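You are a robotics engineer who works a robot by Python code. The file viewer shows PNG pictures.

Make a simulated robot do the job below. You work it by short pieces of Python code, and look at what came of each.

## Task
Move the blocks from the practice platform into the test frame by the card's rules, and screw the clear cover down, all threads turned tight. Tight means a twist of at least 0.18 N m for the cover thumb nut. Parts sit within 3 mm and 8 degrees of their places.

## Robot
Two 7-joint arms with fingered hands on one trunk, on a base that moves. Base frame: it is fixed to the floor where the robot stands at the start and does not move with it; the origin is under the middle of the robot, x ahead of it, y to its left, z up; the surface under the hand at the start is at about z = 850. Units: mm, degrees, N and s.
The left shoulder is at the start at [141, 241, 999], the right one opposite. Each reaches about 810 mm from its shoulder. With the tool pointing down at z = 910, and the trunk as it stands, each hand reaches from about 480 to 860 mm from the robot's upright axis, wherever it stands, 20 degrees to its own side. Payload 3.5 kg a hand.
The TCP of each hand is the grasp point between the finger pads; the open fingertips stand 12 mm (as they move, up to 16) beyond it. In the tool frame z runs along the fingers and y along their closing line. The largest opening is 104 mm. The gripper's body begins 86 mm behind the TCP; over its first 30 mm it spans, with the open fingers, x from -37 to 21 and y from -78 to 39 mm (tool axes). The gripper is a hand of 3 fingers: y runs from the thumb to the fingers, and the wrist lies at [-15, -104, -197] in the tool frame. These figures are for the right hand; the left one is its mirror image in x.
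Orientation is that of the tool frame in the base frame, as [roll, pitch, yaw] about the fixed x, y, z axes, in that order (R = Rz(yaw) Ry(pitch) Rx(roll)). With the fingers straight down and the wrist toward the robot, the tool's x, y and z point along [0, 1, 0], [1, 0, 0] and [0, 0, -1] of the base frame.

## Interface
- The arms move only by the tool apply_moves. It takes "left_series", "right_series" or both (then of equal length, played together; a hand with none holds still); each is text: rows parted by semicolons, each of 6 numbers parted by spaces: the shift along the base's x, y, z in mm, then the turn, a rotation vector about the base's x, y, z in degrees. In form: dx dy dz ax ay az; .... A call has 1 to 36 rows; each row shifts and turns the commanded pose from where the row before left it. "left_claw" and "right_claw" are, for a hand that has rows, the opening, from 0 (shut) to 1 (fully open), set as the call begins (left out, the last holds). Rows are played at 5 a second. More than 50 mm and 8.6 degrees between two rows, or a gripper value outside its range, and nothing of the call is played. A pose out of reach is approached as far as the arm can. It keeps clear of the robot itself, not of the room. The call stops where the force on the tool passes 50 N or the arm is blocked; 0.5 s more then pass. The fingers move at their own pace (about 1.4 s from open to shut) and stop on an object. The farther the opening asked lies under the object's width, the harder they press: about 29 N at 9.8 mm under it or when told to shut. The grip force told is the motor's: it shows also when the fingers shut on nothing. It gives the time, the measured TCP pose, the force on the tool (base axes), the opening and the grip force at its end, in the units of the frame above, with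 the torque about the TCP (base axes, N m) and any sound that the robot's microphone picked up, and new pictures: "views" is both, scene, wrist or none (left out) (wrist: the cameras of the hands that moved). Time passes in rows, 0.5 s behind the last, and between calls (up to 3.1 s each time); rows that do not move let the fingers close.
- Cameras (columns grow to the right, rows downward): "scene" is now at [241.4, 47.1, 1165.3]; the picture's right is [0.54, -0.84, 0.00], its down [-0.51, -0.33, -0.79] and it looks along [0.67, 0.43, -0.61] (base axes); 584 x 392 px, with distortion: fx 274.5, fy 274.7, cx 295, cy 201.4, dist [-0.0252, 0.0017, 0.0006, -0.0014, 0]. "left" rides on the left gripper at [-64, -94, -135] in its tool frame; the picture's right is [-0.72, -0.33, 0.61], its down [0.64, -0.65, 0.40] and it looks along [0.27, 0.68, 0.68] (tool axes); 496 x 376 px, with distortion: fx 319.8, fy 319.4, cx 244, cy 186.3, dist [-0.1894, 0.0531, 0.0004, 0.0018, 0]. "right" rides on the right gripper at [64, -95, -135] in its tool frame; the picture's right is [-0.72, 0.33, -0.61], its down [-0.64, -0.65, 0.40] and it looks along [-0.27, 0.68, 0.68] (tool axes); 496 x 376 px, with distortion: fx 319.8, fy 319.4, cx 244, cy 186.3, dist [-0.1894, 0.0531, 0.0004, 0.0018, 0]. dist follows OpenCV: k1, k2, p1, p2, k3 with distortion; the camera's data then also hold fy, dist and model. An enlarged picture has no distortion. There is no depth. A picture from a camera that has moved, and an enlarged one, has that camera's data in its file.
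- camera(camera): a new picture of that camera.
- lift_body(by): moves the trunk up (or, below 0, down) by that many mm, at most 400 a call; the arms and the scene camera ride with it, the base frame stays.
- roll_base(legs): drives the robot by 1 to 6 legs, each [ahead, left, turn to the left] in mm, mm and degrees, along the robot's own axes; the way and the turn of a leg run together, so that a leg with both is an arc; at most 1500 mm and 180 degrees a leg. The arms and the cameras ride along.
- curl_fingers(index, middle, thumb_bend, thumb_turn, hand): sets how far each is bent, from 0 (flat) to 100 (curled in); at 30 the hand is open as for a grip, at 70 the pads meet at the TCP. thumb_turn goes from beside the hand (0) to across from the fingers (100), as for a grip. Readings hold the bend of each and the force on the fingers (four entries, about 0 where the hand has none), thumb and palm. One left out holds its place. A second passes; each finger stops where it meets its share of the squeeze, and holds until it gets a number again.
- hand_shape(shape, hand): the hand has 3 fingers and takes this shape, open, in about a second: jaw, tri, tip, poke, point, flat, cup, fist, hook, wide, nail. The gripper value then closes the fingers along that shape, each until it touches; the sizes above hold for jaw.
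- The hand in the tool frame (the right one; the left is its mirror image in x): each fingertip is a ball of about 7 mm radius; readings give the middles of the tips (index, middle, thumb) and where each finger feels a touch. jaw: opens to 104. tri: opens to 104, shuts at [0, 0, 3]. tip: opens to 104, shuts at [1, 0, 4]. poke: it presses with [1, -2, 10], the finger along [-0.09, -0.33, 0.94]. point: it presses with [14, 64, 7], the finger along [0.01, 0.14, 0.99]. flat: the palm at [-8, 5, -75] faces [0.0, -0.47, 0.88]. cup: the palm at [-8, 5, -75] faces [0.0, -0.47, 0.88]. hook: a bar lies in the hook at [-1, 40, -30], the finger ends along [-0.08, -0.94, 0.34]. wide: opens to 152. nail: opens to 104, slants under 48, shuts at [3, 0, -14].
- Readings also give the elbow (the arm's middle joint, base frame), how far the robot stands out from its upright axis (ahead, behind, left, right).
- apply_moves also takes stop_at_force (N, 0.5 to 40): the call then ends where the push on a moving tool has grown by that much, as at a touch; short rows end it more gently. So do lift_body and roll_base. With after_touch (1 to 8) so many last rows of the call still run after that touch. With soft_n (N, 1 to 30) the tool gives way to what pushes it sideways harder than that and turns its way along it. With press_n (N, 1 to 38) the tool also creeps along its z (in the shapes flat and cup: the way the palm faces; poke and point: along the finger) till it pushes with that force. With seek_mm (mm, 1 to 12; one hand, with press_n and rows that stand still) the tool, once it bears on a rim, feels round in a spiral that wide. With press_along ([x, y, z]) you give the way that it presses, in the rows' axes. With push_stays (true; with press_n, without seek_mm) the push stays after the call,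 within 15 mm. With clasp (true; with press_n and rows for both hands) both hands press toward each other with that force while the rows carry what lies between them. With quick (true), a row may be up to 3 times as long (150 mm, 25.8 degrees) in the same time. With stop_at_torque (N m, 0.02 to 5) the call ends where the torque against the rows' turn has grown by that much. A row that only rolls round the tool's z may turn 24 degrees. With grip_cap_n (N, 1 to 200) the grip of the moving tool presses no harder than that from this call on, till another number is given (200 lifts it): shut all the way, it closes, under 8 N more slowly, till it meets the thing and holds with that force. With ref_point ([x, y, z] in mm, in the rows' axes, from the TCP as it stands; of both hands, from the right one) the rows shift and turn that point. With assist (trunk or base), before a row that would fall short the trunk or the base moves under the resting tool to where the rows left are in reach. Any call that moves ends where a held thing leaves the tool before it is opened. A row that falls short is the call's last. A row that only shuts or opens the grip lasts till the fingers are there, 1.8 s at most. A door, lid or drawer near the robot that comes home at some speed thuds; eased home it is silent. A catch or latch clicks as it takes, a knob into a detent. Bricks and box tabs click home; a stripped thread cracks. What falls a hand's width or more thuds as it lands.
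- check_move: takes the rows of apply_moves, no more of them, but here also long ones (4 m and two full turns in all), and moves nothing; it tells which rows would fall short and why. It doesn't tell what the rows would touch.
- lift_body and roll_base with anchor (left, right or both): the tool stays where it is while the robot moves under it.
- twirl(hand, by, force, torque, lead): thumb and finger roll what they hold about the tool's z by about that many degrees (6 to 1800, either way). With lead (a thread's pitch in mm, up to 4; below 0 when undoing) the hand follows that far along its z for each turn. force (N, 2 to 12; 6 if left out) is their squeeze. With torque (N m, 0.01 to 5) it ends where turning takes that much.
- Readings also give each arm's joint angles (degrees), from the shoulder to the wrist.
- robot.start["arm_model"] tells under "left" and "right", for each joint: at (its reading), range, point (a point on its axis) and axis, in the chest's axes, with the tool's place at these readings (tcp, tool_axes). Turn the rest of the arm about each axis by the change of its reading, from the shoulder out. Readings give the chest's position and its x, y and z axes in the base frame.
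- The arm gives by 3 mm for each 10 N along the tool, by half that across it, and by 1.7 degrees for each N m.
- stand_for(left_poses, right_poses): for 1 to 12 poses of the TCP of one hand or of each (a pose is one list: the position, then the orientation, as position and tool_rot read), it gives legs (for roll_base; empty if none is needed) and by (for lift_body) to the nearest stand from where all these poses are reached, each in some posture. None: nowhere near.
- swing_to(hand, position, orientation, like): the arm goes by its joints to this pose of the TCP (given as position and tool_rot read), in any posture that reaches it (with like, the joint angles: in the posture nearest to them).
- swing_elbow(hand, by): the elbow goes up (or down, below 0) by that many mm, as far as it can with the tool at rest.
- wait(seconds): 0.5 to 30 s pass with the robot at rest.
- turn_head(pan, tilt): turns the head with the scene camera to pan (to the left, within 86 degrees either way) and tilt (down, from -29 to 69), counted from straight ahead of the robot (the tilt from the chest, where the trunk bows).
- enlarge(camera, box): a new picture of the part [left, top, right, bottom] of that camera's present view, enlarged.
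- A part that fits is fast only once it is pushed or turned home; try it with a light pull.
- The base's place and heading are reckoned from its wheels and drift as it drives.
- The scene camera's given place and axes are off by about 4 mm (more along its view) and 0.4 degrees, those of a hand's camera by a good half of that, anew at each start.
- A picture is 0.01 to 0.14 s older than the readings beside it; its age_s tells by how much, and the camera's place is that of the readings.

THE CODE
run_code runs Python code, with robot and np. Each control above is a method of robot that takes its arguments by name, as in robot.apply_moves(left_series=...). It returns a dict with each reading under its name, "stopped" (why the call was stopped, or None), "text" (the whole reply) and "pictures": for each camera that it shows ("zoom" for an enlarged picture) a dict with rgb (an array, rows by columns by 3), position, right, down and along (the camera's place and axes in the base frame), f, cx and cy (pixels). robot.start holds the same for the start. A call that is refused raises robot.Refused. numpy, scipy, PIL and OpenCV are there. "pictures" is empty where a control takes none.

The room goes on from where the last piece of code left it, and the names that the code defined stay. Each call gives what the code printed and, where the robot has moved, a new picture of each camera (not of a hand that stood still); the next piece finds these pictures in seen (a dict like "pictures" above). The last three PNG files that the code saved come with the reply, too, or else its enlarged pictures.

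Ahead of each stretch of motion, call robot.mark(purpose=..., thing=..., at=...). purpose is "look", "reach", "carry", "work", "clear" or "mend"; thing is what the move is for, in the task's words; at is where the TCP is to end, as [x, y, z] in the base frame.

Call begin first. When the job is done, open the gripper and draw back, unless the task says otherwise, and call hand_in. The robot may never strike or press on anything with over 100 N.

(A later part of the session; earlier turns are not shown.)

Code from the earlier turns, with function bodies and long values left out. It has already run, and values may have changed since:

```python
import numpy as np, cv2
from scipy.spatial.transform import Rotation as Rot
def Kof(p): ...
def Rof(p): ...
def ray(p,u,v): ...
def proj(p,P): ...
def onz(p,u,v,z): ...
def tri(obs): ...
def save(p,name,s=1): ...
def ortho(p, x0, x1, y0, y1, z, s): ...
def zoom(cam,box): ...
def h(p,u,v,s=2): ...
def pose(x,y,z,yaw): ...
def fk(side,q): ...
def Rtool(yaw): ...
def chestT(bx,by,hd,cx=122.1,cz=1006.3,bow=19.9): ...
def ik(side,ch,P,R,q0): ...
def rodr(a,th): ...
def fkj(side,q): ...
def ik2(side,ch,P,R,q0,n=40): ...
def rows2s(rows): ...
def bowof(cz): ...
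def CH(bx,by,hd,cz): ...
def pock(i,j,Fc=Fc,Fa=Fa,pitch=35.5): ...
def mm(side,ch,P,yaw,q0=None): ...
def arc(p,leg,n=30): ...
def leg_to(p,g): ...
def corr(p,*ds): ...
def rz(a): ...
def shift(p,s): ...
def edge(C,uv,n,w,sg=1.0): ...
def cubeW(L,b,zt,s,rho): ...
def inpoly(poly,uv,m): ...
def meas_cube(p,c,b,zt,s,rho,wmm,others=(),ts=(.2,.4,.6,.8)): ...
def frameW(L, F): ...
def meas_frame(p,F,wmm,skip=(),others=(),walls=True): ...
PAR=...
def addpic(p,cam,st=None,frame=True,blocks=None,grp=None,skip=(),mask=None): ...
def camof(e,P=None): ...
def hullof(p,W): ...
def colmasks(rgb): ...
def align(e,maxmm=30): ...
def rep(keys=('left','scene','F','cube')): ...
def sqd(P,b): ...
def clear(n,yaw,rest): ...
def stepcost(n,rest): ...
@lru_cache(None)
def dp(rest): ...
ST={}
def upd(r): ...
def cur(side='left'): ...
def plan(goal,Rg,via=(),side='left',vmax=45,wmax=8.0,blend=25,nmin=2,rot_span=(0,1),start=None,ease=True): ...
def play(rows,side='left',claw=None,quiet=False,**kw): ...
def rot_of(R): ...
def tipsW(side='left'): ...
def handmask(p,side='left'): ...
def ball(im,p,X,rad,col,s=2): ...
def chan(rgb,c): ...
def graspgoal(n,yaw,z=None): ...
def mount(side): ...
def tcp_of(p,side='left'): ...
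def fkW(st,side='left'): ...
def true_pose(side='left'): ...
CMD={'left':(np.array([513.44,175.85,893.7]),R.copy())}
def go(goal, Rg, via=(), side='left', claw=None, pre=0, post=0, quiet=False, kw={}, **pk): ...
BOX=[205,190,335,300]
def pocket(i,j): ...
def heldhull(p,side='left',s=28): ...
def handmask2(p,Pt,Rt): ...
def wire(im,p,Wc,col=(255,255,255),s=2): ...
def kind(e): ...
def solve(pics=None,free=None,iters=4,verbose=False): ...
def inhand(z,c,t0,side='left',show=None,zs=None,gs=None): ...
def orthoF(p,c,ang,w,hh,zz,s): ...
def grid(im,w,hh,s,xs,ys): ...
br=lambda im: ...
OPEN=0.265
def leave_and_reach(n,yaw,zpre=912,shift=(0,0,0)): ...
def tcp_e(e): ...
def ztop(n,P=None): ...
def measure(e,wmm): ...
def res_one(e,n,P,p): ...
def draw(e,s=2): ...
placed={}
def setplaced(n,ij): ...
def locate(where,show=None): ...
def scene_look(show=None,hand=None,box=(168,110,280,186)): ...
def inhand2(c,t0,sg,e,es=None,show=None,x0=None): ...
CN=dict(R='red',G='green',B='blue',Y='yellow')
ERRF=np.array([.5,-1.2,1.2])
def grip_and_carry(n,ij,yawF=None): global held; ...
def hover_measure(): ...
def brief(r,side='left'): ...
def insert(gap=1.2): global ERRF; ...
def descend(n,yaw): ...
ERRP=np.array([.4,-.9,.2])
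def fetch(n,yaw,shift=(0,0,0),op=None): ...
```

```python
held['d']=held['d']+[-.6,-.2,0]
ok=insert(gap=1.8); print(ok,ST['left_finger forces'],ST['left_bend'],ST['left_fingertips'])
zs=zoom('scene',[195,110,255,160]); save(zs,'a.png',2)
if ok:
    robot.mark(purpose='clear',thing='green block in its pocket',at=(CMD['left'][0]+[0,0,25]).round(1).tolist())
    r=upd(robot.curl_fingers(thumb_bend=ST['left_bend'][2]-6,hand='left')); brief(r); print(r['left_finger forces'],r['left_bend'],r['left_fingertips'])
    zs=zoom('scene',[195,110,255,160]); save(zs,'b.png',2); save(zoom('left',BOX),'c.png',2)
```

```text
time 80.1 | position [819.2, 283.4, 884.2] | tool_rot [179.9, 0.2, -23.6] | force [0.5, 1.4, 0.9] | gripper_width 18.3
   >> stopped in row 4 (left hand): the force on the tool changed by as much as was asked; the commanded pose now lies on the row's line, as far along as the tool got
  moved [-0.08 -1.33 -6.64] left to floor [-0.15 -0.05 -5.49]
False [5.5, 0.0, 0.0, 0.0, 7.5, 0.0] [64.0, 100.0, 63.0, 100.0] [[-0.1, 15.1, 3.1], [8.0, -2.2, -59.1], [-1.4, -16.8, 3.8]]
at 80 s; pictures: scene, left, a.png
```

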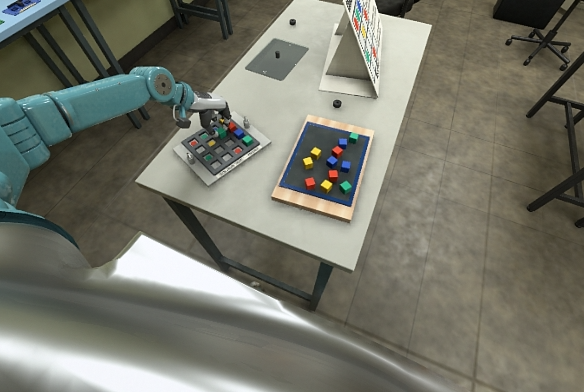

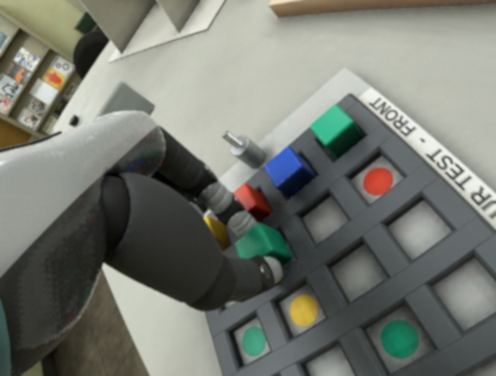

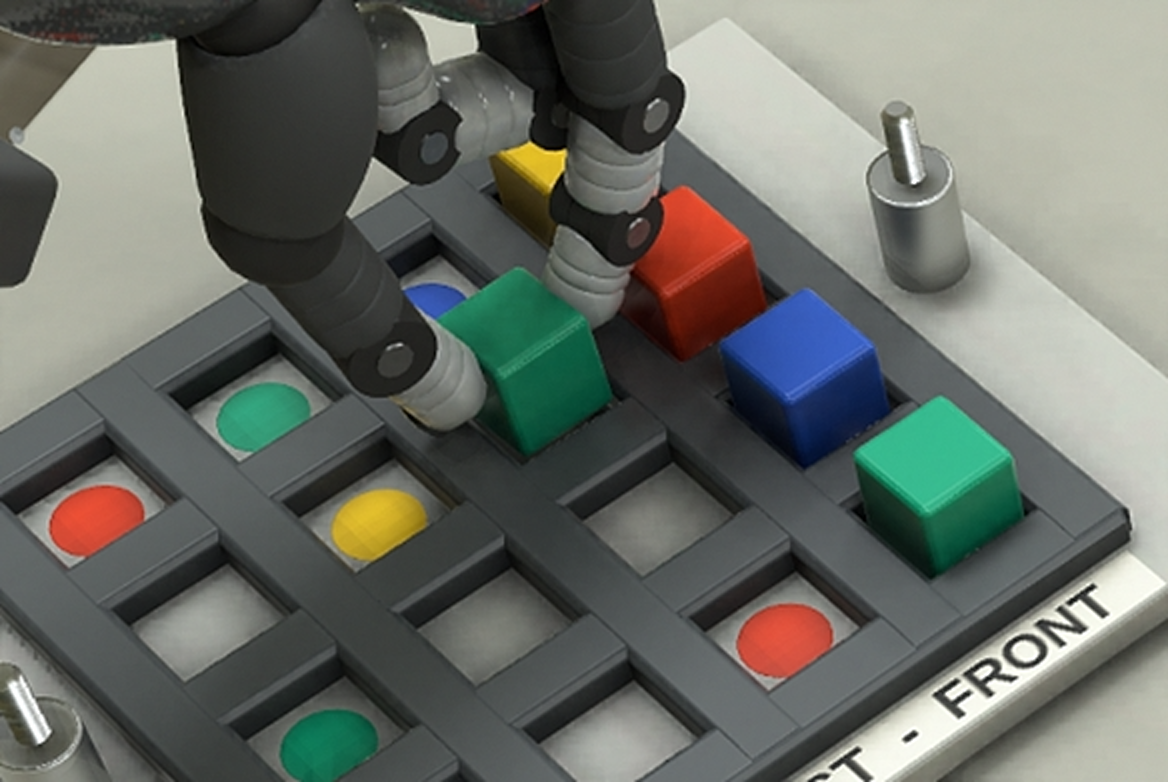

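```python
P,R,e=locate('frame'); es=scene_look(hand=(P,R),box=(175,105,275,178))
for sgz in (.3,2):
    x0=held['x'].copy();x=inhand2('G',None,[1.5,1.5,sgz,1.5,1.5,3],e,es,show='b.png',x0=x0)
    print(rz(PAR['F'][2]).T@(pocket(1,2)-(P+R@x[:3]-[0,0,10.5])))
for ij,k in placed.items(): print(ij,k,rz(PAR['F'][2]).T@np.r_[PAR[k][:2]-pocket(*ij)[:2],0],PAR[k][2]-PAR['F'][2])
print(PAR[es['g']],es['n'],es['rms'])
save(draw(es),'a.png')
```

```text
located [819.11 283.08 884.15] [179.8   0.1 -23.7] corr [0.33 1.36 0.6 ] sd [0.24 0.25 0.18] 87 0.14 true-cmd [1.51 0.31 0.38]
  in hand [-0.36 -1.07  8.58 -0.18  0.28 -0.03] [35, 41] [0.1, 0.68]
[-0.25 -1.   -5.07]
  in hand [ 0.24  0.12 10.   -0.51 -0.19 -0.39] [38, 43] [0.07, 0.14]
[-0.89  0.18 -3.65]
(3, 3) G1@ [-0.67 -0.6   0.  ] -0.2596323200941342
(2, 3) B1@ [0.26 0.39 0.  ] 0.1717792425069682
(0, 3) Y1@ [0. 0. 0.] 0.0
(1, 3) R2@ [0.15 0.51 0.  ] -0.29389101555170427
[-0.46 -0.32  0.08  0.   -0.02 -0.01] 97 0.06970484615692396
at 80 s; pictures: b.png, a.png
```

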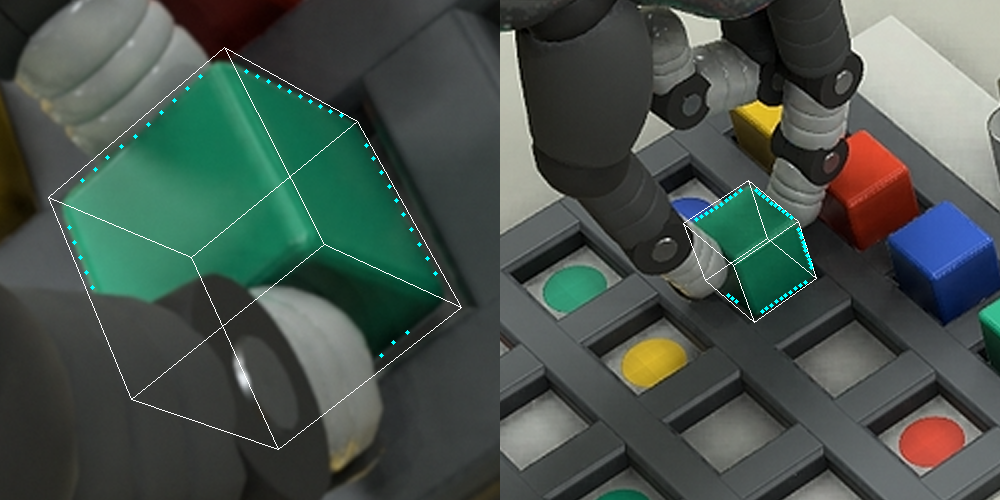

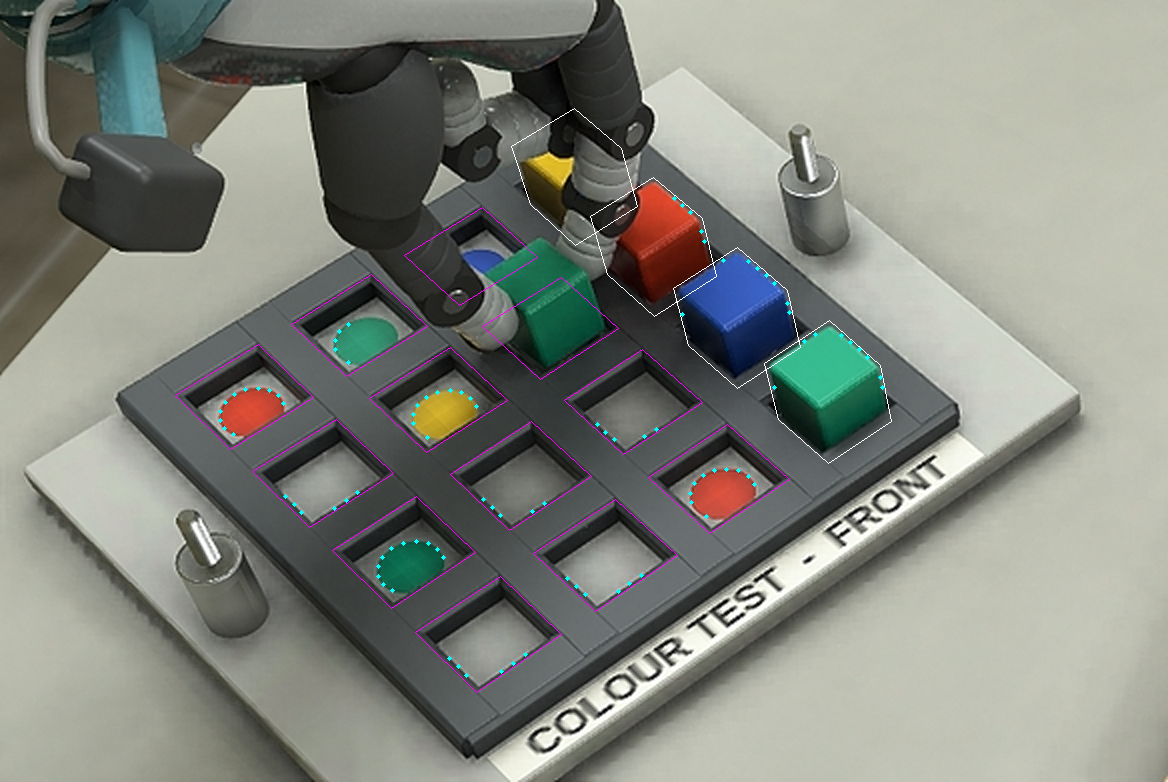

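```python
d=rz(PAR['F'][2])@np.array([-.9,.9,0]);C0,Rc=CMD['left'];Pg=true_pose()[0]
robot.mark(purpose='carry',thing='green block to its pocket',at=(C0+d+[0,0,-3]).round(1).tolist())
r=go(C0+d+[0,0,-3.0],Rc,via=[C0+d*.8+[0,0,-.5]],blend=.5,vmax=1.6,ease=False,kw=dict(stop_at_force=6))
print(true_pose()[0]-Pg,ST['left_finger forces'],ST['left_bend'],ST['left_fingertips'])
zs=zoom('scene',[195,110,255,160]); save(zs,'a.png',2)
if r['stopped'] is None:
    setplaced('G3',(1,2))
    robot.mark(purpose='clear',thing='green block in its pocket',at=(CMD['left'][0]+[0,0,25]).round(1).tolist())
    r=upd(robot.curl_fingers(thumb_bend=ST['left_bend'][2]-6,hand='left')); brief(r); print(r['left_finger forces'],r['left_bend'],r['left_fingertips'])
    zs=zoom('scene',[195,110,255,160]); save(zs,'b.png',2); save(zoom('left',BOX),'c.png',2)
```

```text
time 81.0 | position [817.3, 283.3, 882.2] | tool_rot [179.8, 0.2, -23.6] | force [0.6, 1.3, 0.9] | gripper_width 18.1
[-0.21  1.   -2.33] [6.0, 0.0, 0.0, 0.0, 7.4, 0.0] [64.0, 100.0, 63.0, 100.0] [[-0.1, 15.1, 3.1], [8.0, -2.2, -59.1], [-1.4, -16.8, 3.8]]
time 82.0 | position [817.1, 283.0, 882.1] | tool_rot [179.8, 0.2, -23.6] | force [0.6, -0.2, 0.9] | gripper_width 25.7
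[0.6, 0.1, 0.0, 0.1, 0.0, 0.1] [64.0, 100.0, 56.0, 100.0] [[-0.1, 15.1, 3.1], [8.0, -2.2, -59.1], [0.0, -25.7, 3.1]]
at 82 s; pictures: scene, left, a.png, b.png, c.png
```

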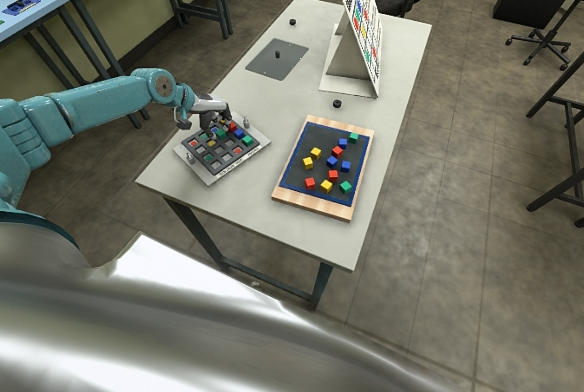

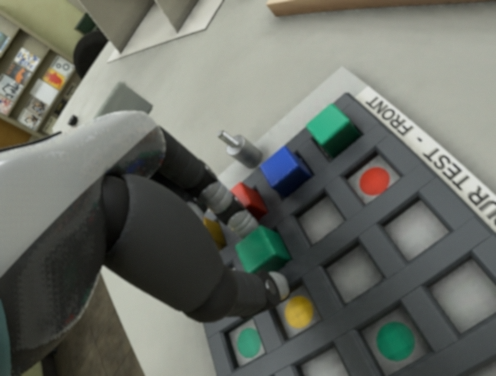

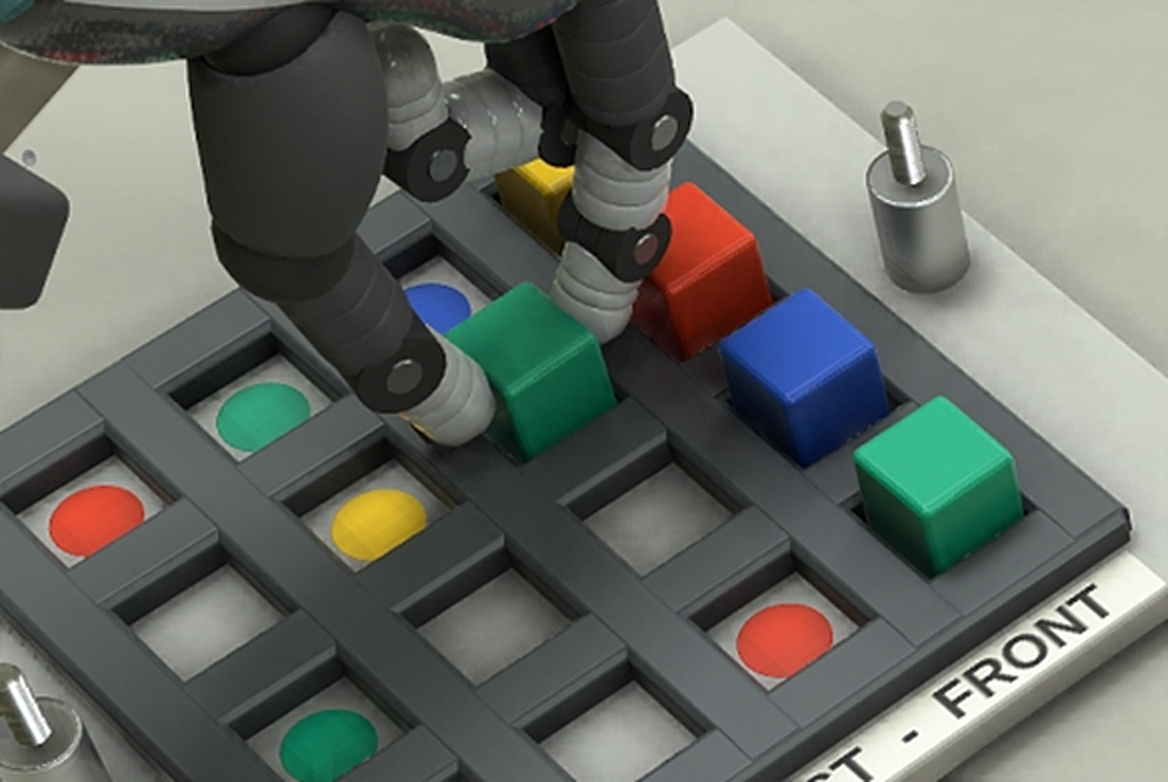

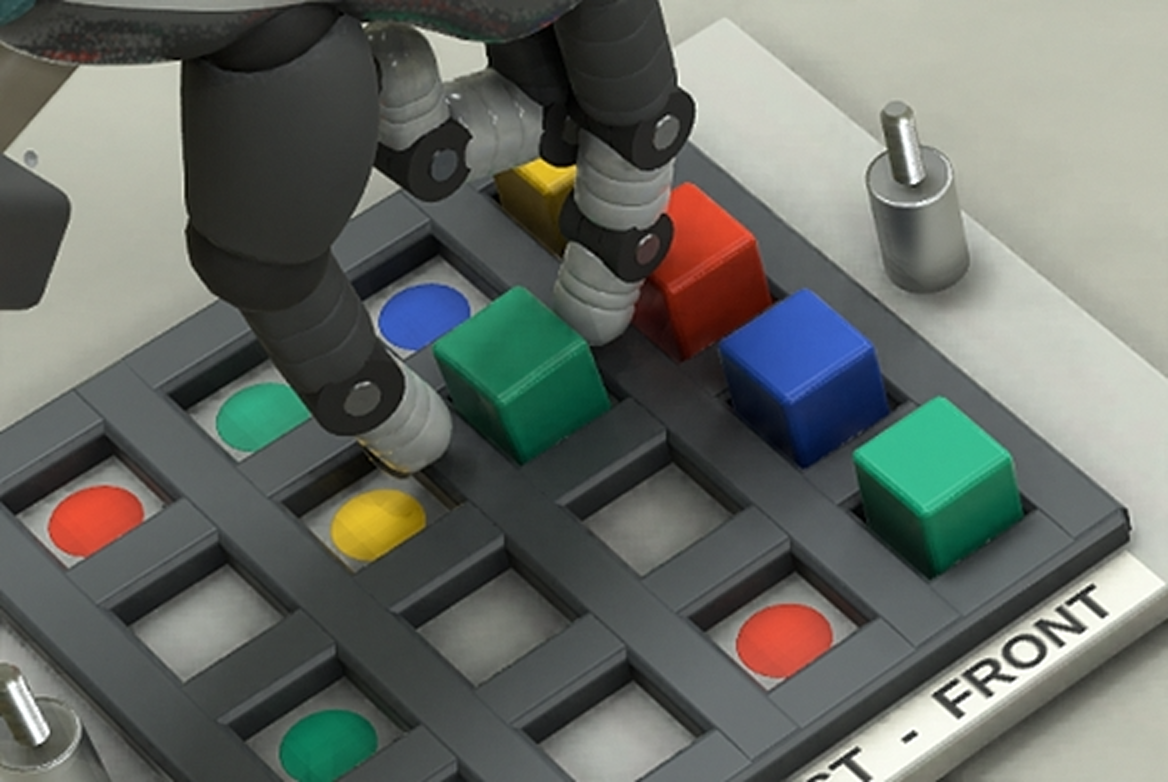

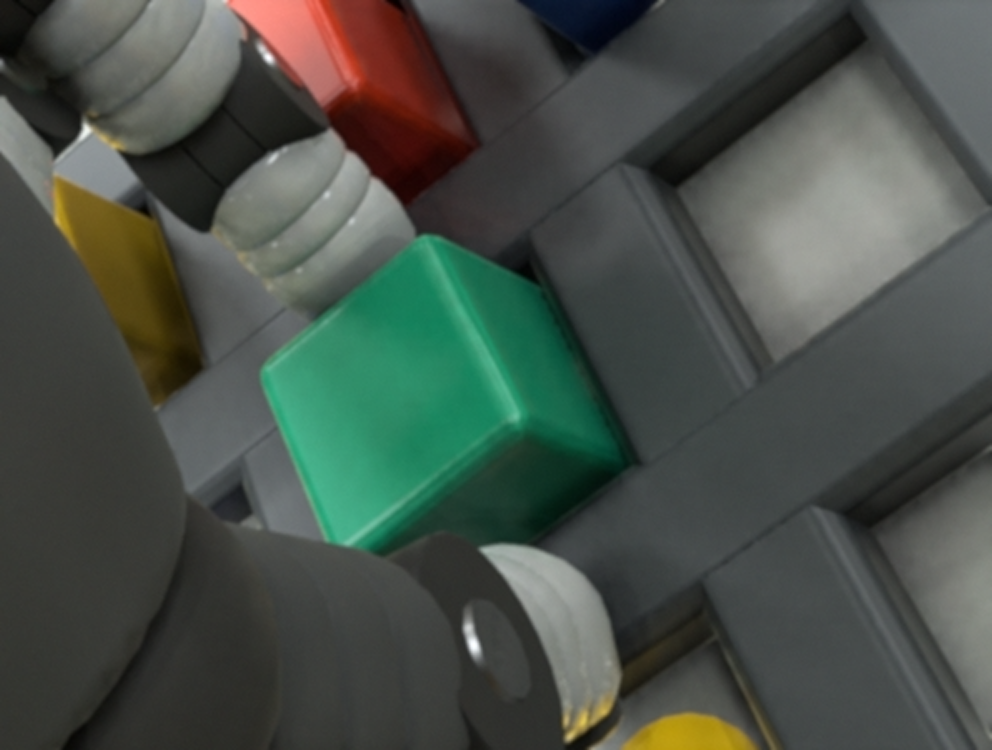

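```python
def hover_measure():
    P,R,e=locate('frame',show=2); es=scene_look(hand=(P,R),box=(172,108,276,178))
    x0=held['x'].copy();x0[2]=held['tz']+.4
    x=inhand2(held['n'][0],None,[1.5,1.5,.9,1.5,1.5,3],e,es,show='b.png',x0=x0)
    Rb=R@Rot.from_rotvec(x[3:],degrees=True).as_matrix()
    Bc=P+R@x[:3]; bot=Bc+Rb[:,2]*10.5; d=pocket(*held['ij'])-bot
    dy=(PAR['F'][2]-np.degrees(np.arctan2(Rb[1,1],Rb[0,1]))+45)%90-45
    print('  to go',d,'yaw',round(dy,1),'tilt',round(np.degrees(np.arccos(-Rb[2,2])),1))
    held.update(d=d+[-.6,-.1,0],dy=dy*.7,P=P,err=P-CMD['left'][0]); return d,dy
def thumb_release(by=6):
    robot.mark(purpose='clear',thing=CN[held['n'][0]]+' block in its pocket',at=(CMD['left'][0]+[0,0,22]).round(1).tolist())
    r=upd(robot.curl_fingers(thumb_bend=ST['left_bend'][2]-by,hand='left')); print('  thumb open',r['left_gripper_width'],r['left_finger forces'],r['left_force'])
def lift_out():
    C0,Rc=CMD['left']; r=play([[0,0,4,0,0,0],[0,0,9,0,0,0],[0,0,9,0,0,0]],quiet=True); CMD['left']=(C0+[0,0,22],Rc); assert r['stopped'] is None
ZGR=894.0
def fetch2(n,yaw):
    C0,Rc=CMD['left']; g,Rg=graspgoal(n,yaw,ZGR); g=g+Rg@[0,.3,0]-ERRP
    robot.mark(purpose='reach',thing=CN[n[0]]+' block',at=(g+ERRP).round(1).tolist())
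    u=np.r_[g[:2]-C0[:2],0];u/=np.linalg.norm(u)
    rows=plan(g+[0,0,16],Rg,via=[np.r_[C0[:2],934]+u*6,np.r_[g[:2],936]],start=CMD['left'],blend=22,vmax=42,rot_span=(.08,.9))
    rows=np.vstack([rows,[[0,0,-7,0,0,0],[0,0,-6,0,0,0],[0,0,-3,0,0,0]]])
    r=play(rows,claw=OPEN); CMD['left']=(g,Rg); assert r['stopped'] is None
    assert max(r['left_finger forces'])<1.5 and abs(r['left_force'][2])<3.5
    return r
def check_frame(show='c.png'):
    e=scene_look(show=show)
    print('  seats',{ij:(rz(PAR['F'][2]).T@np.r_[PAR[k][:2]-pocket(*ij)[:2],0])[:2].round(1).tolist() for ij,k in placed.items()},round(e['rms'],2))
lift_out(); r=fetch2('R4',-157); print(r['left_joint angles']); check_frame()
r=grip_and_carry('R4',(3,2)); hover_measure()
```

```text
time 86.2 | position [481.0, 318.7, 894.6] | tool_rot [179.8, -0.1, -68.0] | force [-1.1, 0.0, -1.0] | gripper_width 29.0
[51.6, 32.4, -64.7, 81.7, 72.1, -50.9, -27.6]
  seats {(3, 3): [-0.7, -0.6], (2, 3): [0.0, 0.0], (0, 3): [0.0, 0.0], (1, 3): [0.0, 0.0], (1, 2): [0.0, 0.0]} 0.06
  grip 18.9 [7.2, 0.0, 0.0, 0.0, 7.2, 0.0] [[-0.5, 15.6, 3.7], [0.5, -15.1, 2.8]] [-0.4, -1.1, 0.4]
  located [482.75 317.38 893.77] [179.8  -0.2 -68.1] corr [ 0.6   0.57 -0.91] sd [0.24 0.24 0.24] 71 0.14 true-cmd [ 1.16 -1.57 -0.03]
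  block before grip in tool [-1.29 -0.17  9.23]
  in hand [-1.51  1.22  9.24 -0.28  0.13  0.23] [41] [0.05]
time 90.4 | position [754.7, 315.2, 889.4] | tool_rot [179.8, 0.3, -25.0] | force [0.4, -0.3, 0.5] | gripper_width 18.9
  located [755.82 314.55 890.24] [179.8   0.1 -25.2] corr [-0.77  0.86 -0.38] sd [0.3  0.32 0.44] 28 0.1 true-cmd [ 1.07 -0.01 -0.85]
  in hand [-1.44  1.43  9.64 -0.38  0.18  0.47] [33, 38] [0.04, 0.1]
  to go [ -0.57   0.05 -10.1 ] yaw 0.6 tilt 0.5
at 90 s; pictures: scene, left, a.png, loc.png, b.png
```

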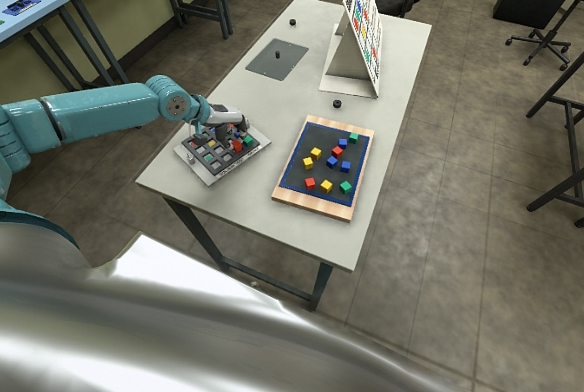

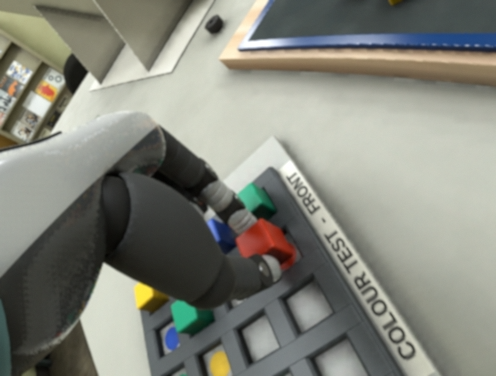

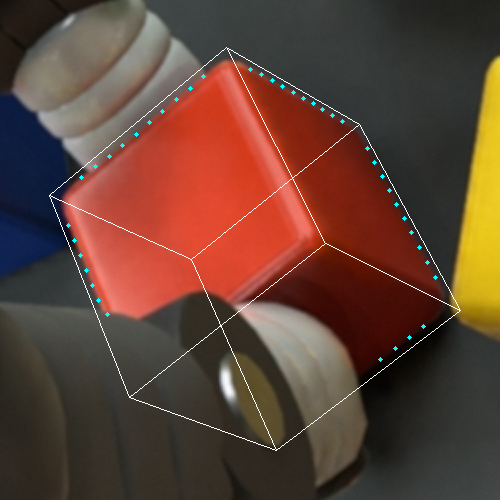

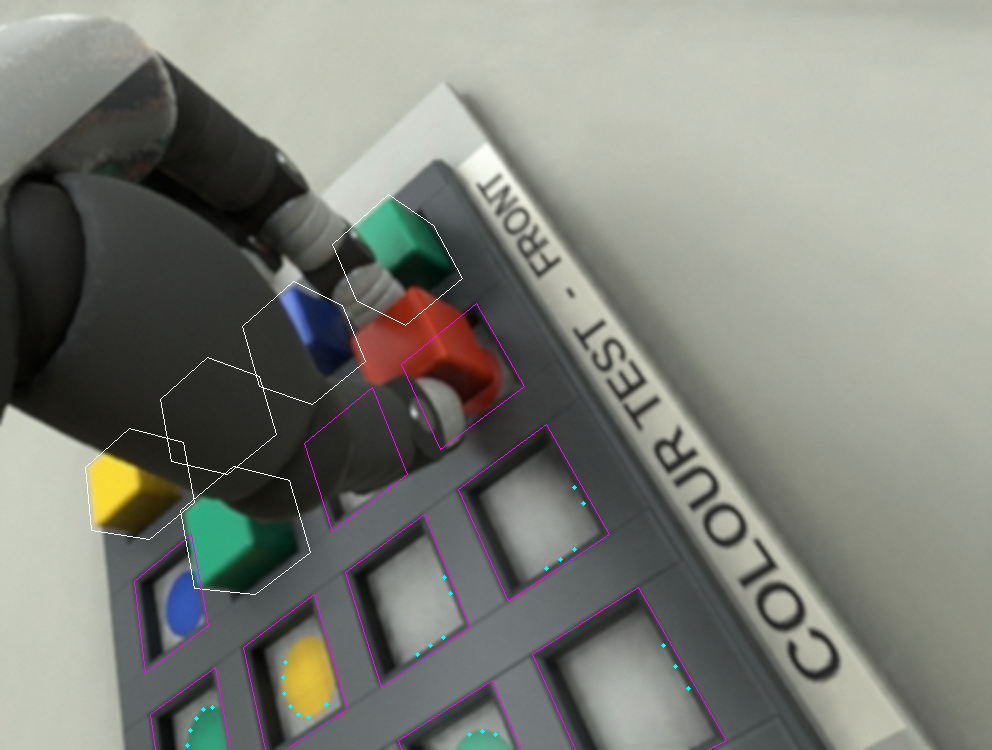

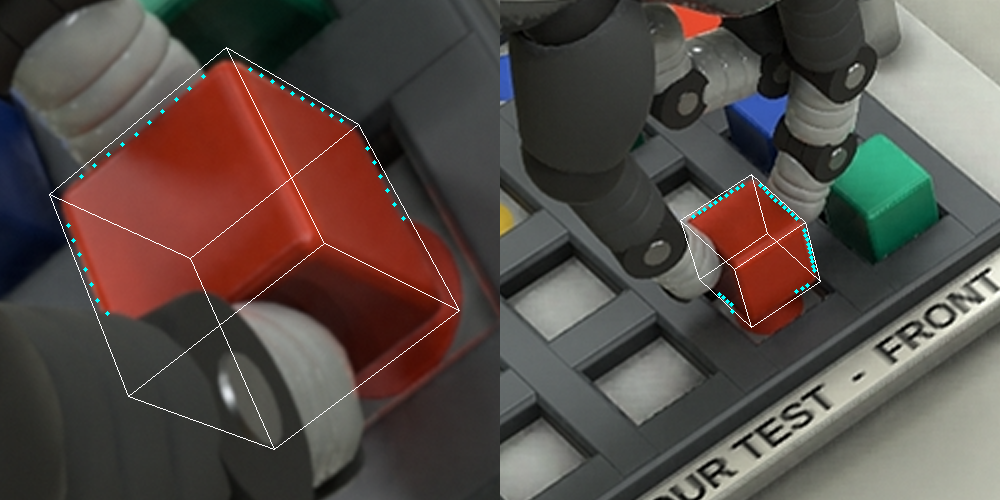

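```python
def cycle(n,yaw,ij,gap=2.0,by=6):
    ok=insert(gap=gap); print('  fingers',ST['left_finger forces'])
    if not ok: print('NOT SEATED'); save(zoom('scene',[172,108,276,178]),'c.png',2); return False
    thumb_release(by); lift_out(); r=fetch2(n,yaw); print(' ',n,r['left_joint angles'])
    r=grip_and_carry(n,ij); hover_measure(); return True
cycle('B4',-84,(0,2))
```

```text
time 91.2 | position [753.3, 315.1, 884.5] | tool_rot [179.7, 0.2, -24.5] | force [-0.2, 1.1, 4.0] | gripper_width 19.1
  moved [-1.4   0.75 -5.42] left to floor [ 0.23 -0.8  -4.68]
  fingers [7.4, 0.0, 0.0, 0.0, 8.6, 0.1]
NOT SEATED
at 91 s; pictures: scene, left, c.png
```

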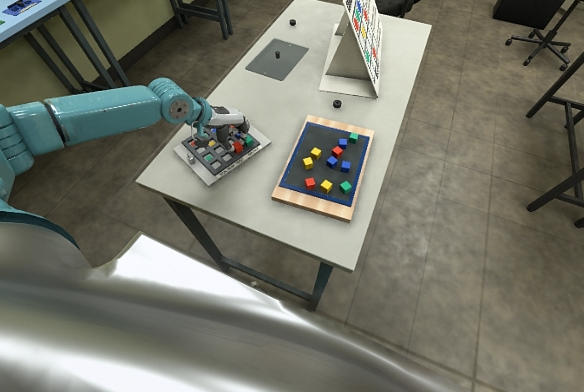

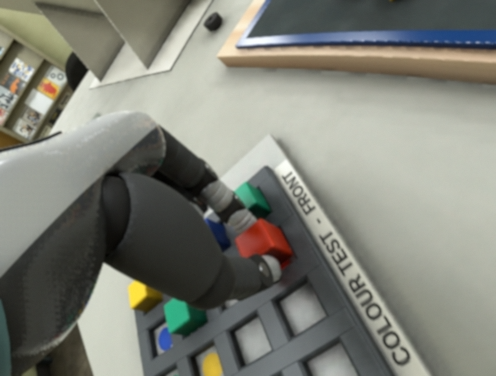

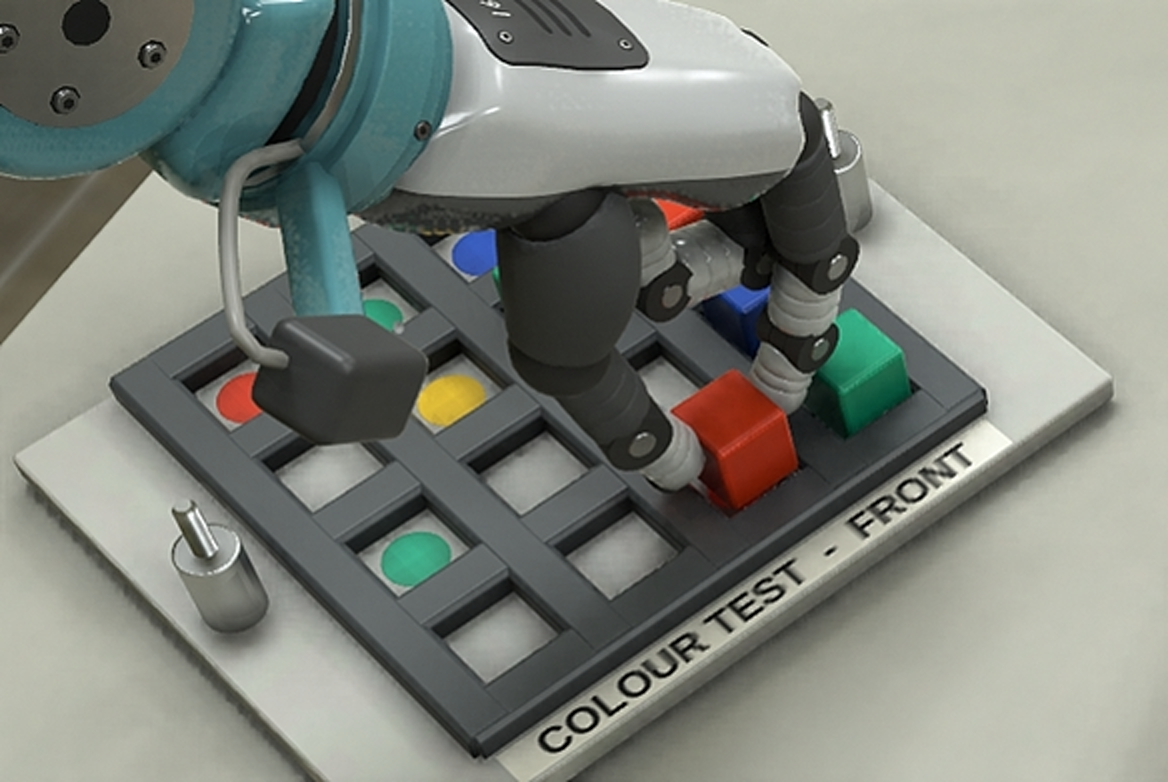

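```python
print(ST['left_force'],ST['left_ft_torque'],ST['left_fingertips']); print(ST['text'])
P,R,e=locate('frame'); es=scene_look(hand=(P,R),box=(205,118,275,168))
for sgz in (.3,2):
    x0=held['x'].copy();x0[2]=9.6;x=inhand2('R',None,[1.5,1.5,sgz,3,3,3],e,es,show='b.png',x0=x0)
    print(rz(PAR['F'][2]).T@(pocket(3,2)-(P+R@x[:3]-[0,0,10.5])))
print(es['n'],es['rms'],PAR[es['g']])
save(zoom('scene',[220,128,262,158]),'a.png',2); save(zoom('left',[225,205,310,275]),'c.png',2)
```

```text
[-0.2, 1.1, 4.0] [-0.02, -0.01, -0.01] [[-0.3, 14.9, 2.5], [8.2, -3.6, -59.0], [0.5, -15.1, 2.8]]
time: 91.2
left_position: [753.3, 315.1, 884.5]
left_tool_rot: [179.7, 0.2, -24.5]
left_force: [-0.2, 1.1, 4.0]
left_ft_torque: [-0.02, -0.01, -0.01]
left_gripper_width: 19.1
left_finger_force: 8.0
left_shape: tip
left_bend: [64.0, 100.0, 64.0, 100.0]
left_finger forces: [7.4, 0.0, 0.0, 0.0, 8.6, 0.1]
left_fingertips: [[-0.3, 14.9, 2.5], [8.2, -3.6, -59.0], [0.5, -15.1, 2.8]]
left_touch: [[-0.4, 10.5, 3.3], -, [0.2, -10.6, 2.8]]
left_joint angles: [38.1, 63.9, -57.5, 88.0, 67.8, -33.3, 0.7]
left_elbow: [897.1, 648.5, 1185.2]
right_position: [10.6, 445.7, 1488.4]
right_tool_rot: [179.9, -0.3, -4.0]
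right_force: [1.0, 0.6, 0.4]
right_ft_torque: [0.04, 0.0, -0.01]
right_gripper_width: 104.0
right_finger_force: 0.0
right_shape: jaw
right_bend: [30.0, 30.0, 30.0, 97.0]
right_finger forces: [0.0, 0.0, 0.1, 0.1, 0.0, 0.0]
right_fingertips: [[5.9, 58.1, 2.6], [-11.6, 59.4, 4.9], [-0.1, -58.7, 1.9]]
right_joint angles: [136.0, 53.8, -68.8, 79.1, 88.6, -115.5, 25.9]
right_elbow: [-71.8, 673.9, 1446.5]
left joints allow a turn about the tool's z of: [0.0, -170.0]
trunk travel left (down, up): [-397.0, 357.0]
robot x, y, heading: [404.3, 822.8, -94.0]
stands out: [533.0, 240.0, 568.0, 537.0]
chest position: [406.0, 803.5, 1304.2]
chest axes: [[-0.0678, -0.9958, -0.0622], [0.9977, -0.0679, 0.0001], [-0.0043, -0.062, 0.9981]]
head pan, tilt: [25.0, 60.0]
stops so far: 1
  located [753.96 314.3  885.08] [179.6   0.1 -24.5] corr [-1.17 -0.1  -0.15] sd [0.29 0.33 0.49] 24 0.08 true-cmd [ 0.38 -0.21  2.09]
  in hand [-1.08  1.68  9.58 -0.61  0.29  0.87] [37, 42] [0.04, 0.11]
[ 0.66  1.01 -5.01]
  in hand [-1.15  1.56  9.43 -0.63  0.39  0.83] [37, 42] [0.03, 0.11]
[ 0.73  0.89 -5.16]
22 0.06336655059184666 [-0.34 -0.3  -0.06  0.02 -0.03 -0.  ]
at 91 s; pictures: b.png, a.png, c.png
```

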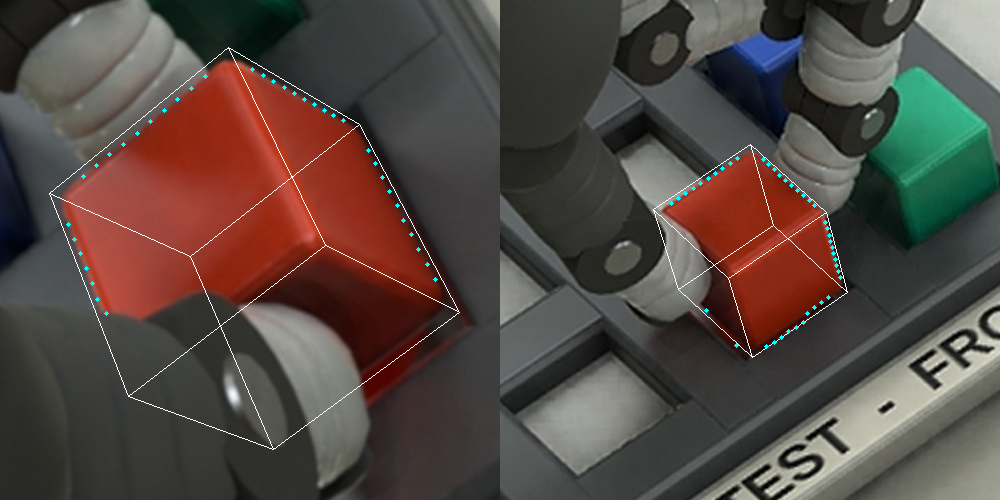

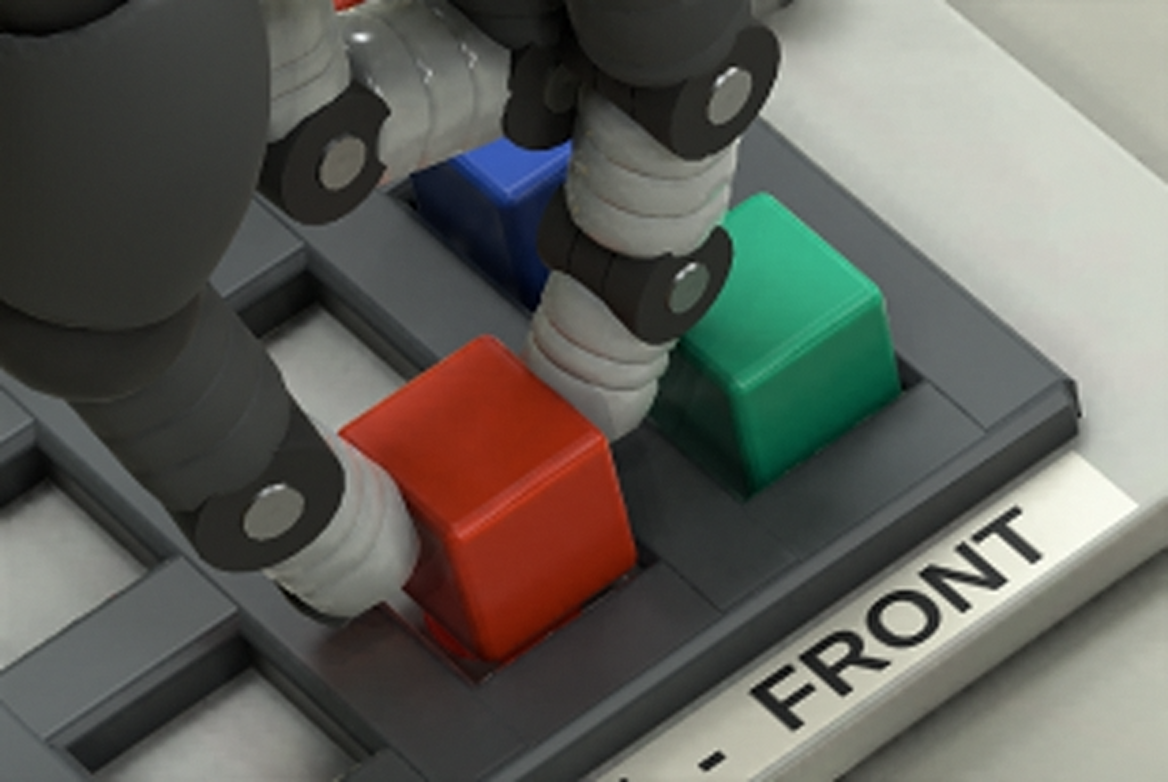

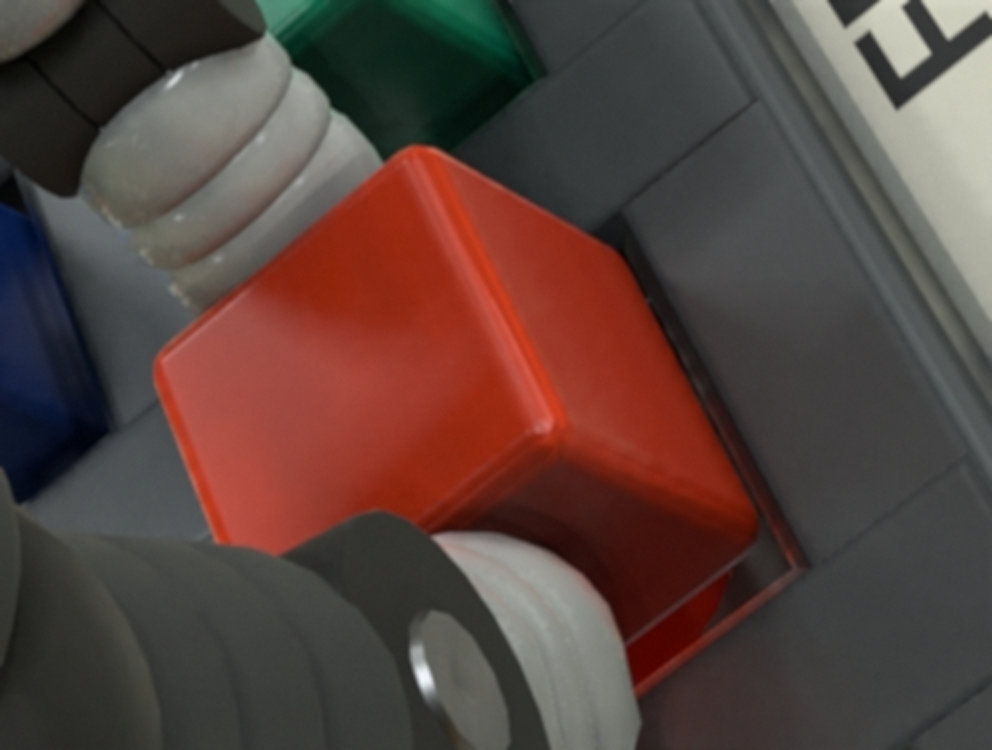

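```python
d=rz(PAR['F'][2])@np.array([.8,1.1,0]);C0,Rc=CMD['left'];Pg=true_pose()[0]
robot.mark(purpose='carry',thing='red block to its pocket',at=(C0+d+[0,0,-1]).round(1).tolist())
r=go(C0+d+[0,0,-1.0],Rc,via=[C0+d*.9+[0,0,.2]],blend=.3,vmax=1.2,ease=False,kw=dict(stop_at_force=6))
print(true_pose()[0]-Pg,ST['left_finger forces'],ST['left_bend'],ST['left_fingertips'])
P,R,e=locate('frame'); print(rz(PAR['F'][2]).T@(pocket(3,2)-(P+R@x[:3]-[0,0,10.5])))
save(zoom('scene',[220,128,262,158]),'a.png',2)
```

```text
time 92.1 | position [755.0, 313.7, 880.9] | tool_rot [179.9, 0.2, -24.6] | force [-0.1, 0.4, 0.4] | gripper_width 19.1
[-0.46  0.79 -2.92] [7.8, 0.0, 0.0, 0.0, 7.7, 0.0] [64.0, 100.0, 64.0, 100.0] [[-1.1, 15.8, 3.7], [8.2, -3.6, -59.0], [0.5, -15.1, 2.8]]
  located [754.73 314.8  881.89] [179.8   0.1 -24.8] corr [-0.02 -0.42 -0.4 ] sd [0.29 0.32 0.47] 24 0.09 true-cmd [-0.04 -0.37 -0.09]
[ 0.26  0.08 -1.97]
at 92 s; pictures: scene, left, a.png
```

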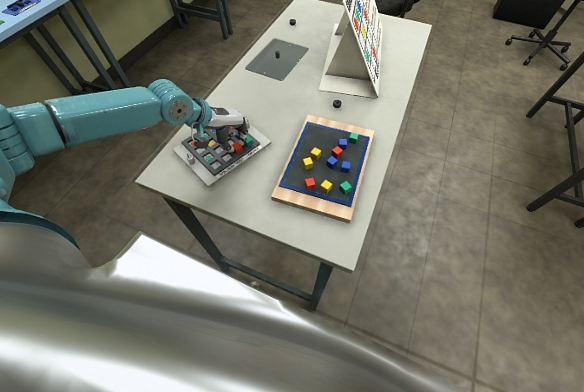

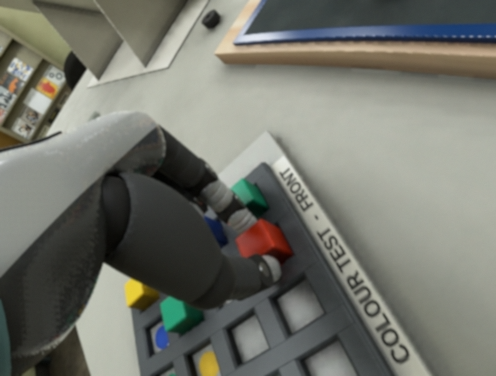

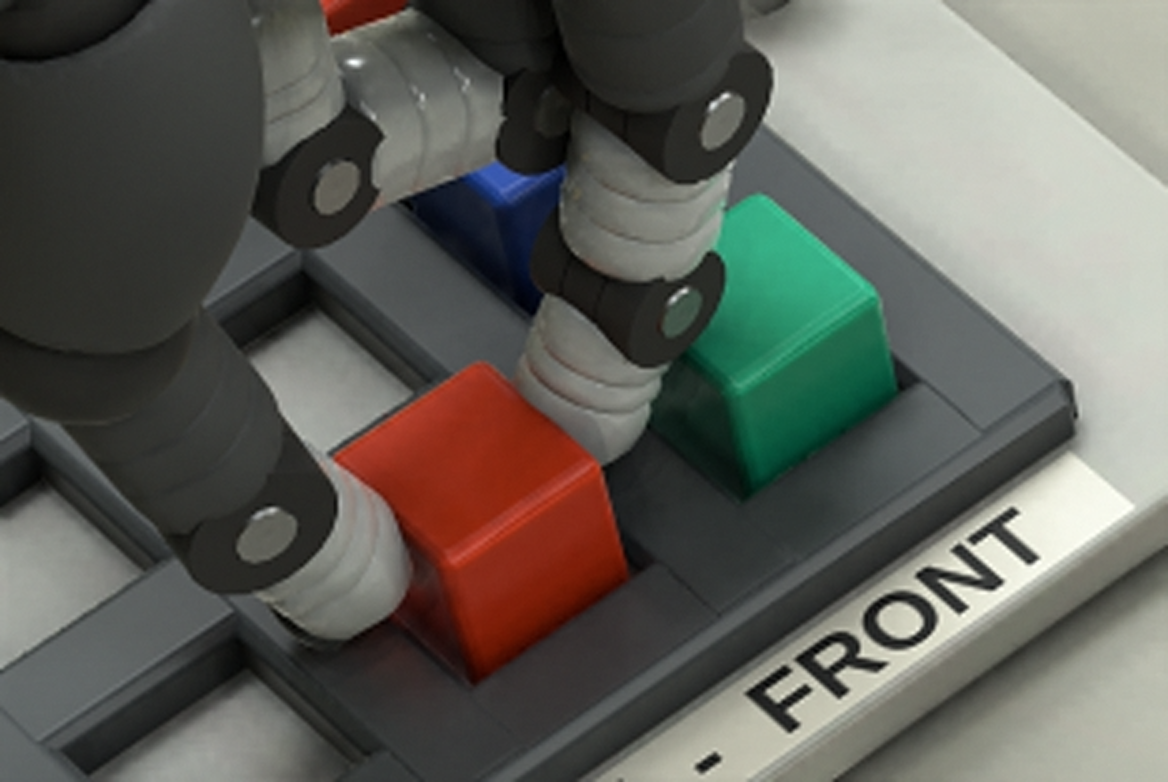

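```python
setplaced('R4',(3,2))
_hm=hover_measure
def hover_measure():
    d,dy=_hm(); held['d']=d+rz(PAR['F'][2])@np.array([-.15,.35,0]); return d,dy
thumb_release(6); lift_out(); r=fetch2('B4',-84); print(r['left_joint angles'])
r=grip_and_carry('B4',(0,2)); hover_measure()
```

```text
thumb open 26.1 [0.0, 0.1, 0.1, 0.0, 0.0, 0.0] [0.3, -0.2, -0.2]
time 97.0 | position [459.9, 280.5, 893.5] | tool_rot [179.6, -0.1, 5.7] | force [-0.7, 0.1, -0.3] | gripper_width 25.4
[47.0, 16.8, -62.6, 84.1, 10.8, -77.6, 67.1]
  grip 14.3 [7.8, 0.1, 0.0, 0.1, 7.8, 0.0] [[-0.4, 14.3, 4.2], [0.3, -17.1, 3.0]] [-0.5, -0.3, -0.6]
  located [460.52 278.94 893.56] [179.6  -0.3   5.6] corr [-0.64  0.12  1.04] sd [0.26 0.27 0.25] 56 0.17 true-cmd [-0.29 -1.18 -0.24]
  block before grip in tool [ 0.32 -0.87  9.02]
  in hand [-0.17 -1.37  9.08 -0.25  0.44  1.29] [38] [0.07]
time 101.6 | position [850.3, 267.9, 889.6] | tool_rot [179.9, 0.0, -23.9] | force [0.3, 0.0, 0.8] | gripper_width 14.3
  located [851.53 267.57 890.92] [180.   -0.1 -24.1] corr [-0.8   0.04  0.29] sd [0.25 0.25 0.23] 91 0.23 true-cmd [ 1.52  0.59 -0.76]
  in hand [-0.46 -1.05  9.76 -0.19  0.56  0.46] [29, 37] [0.06, 0.2]
  to go [ -0.5   -0.46 -10.65] yaw -0.5 tilt 0.7
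at 102 s; pictures: scene, left, a.png, loc.png, b.png
```

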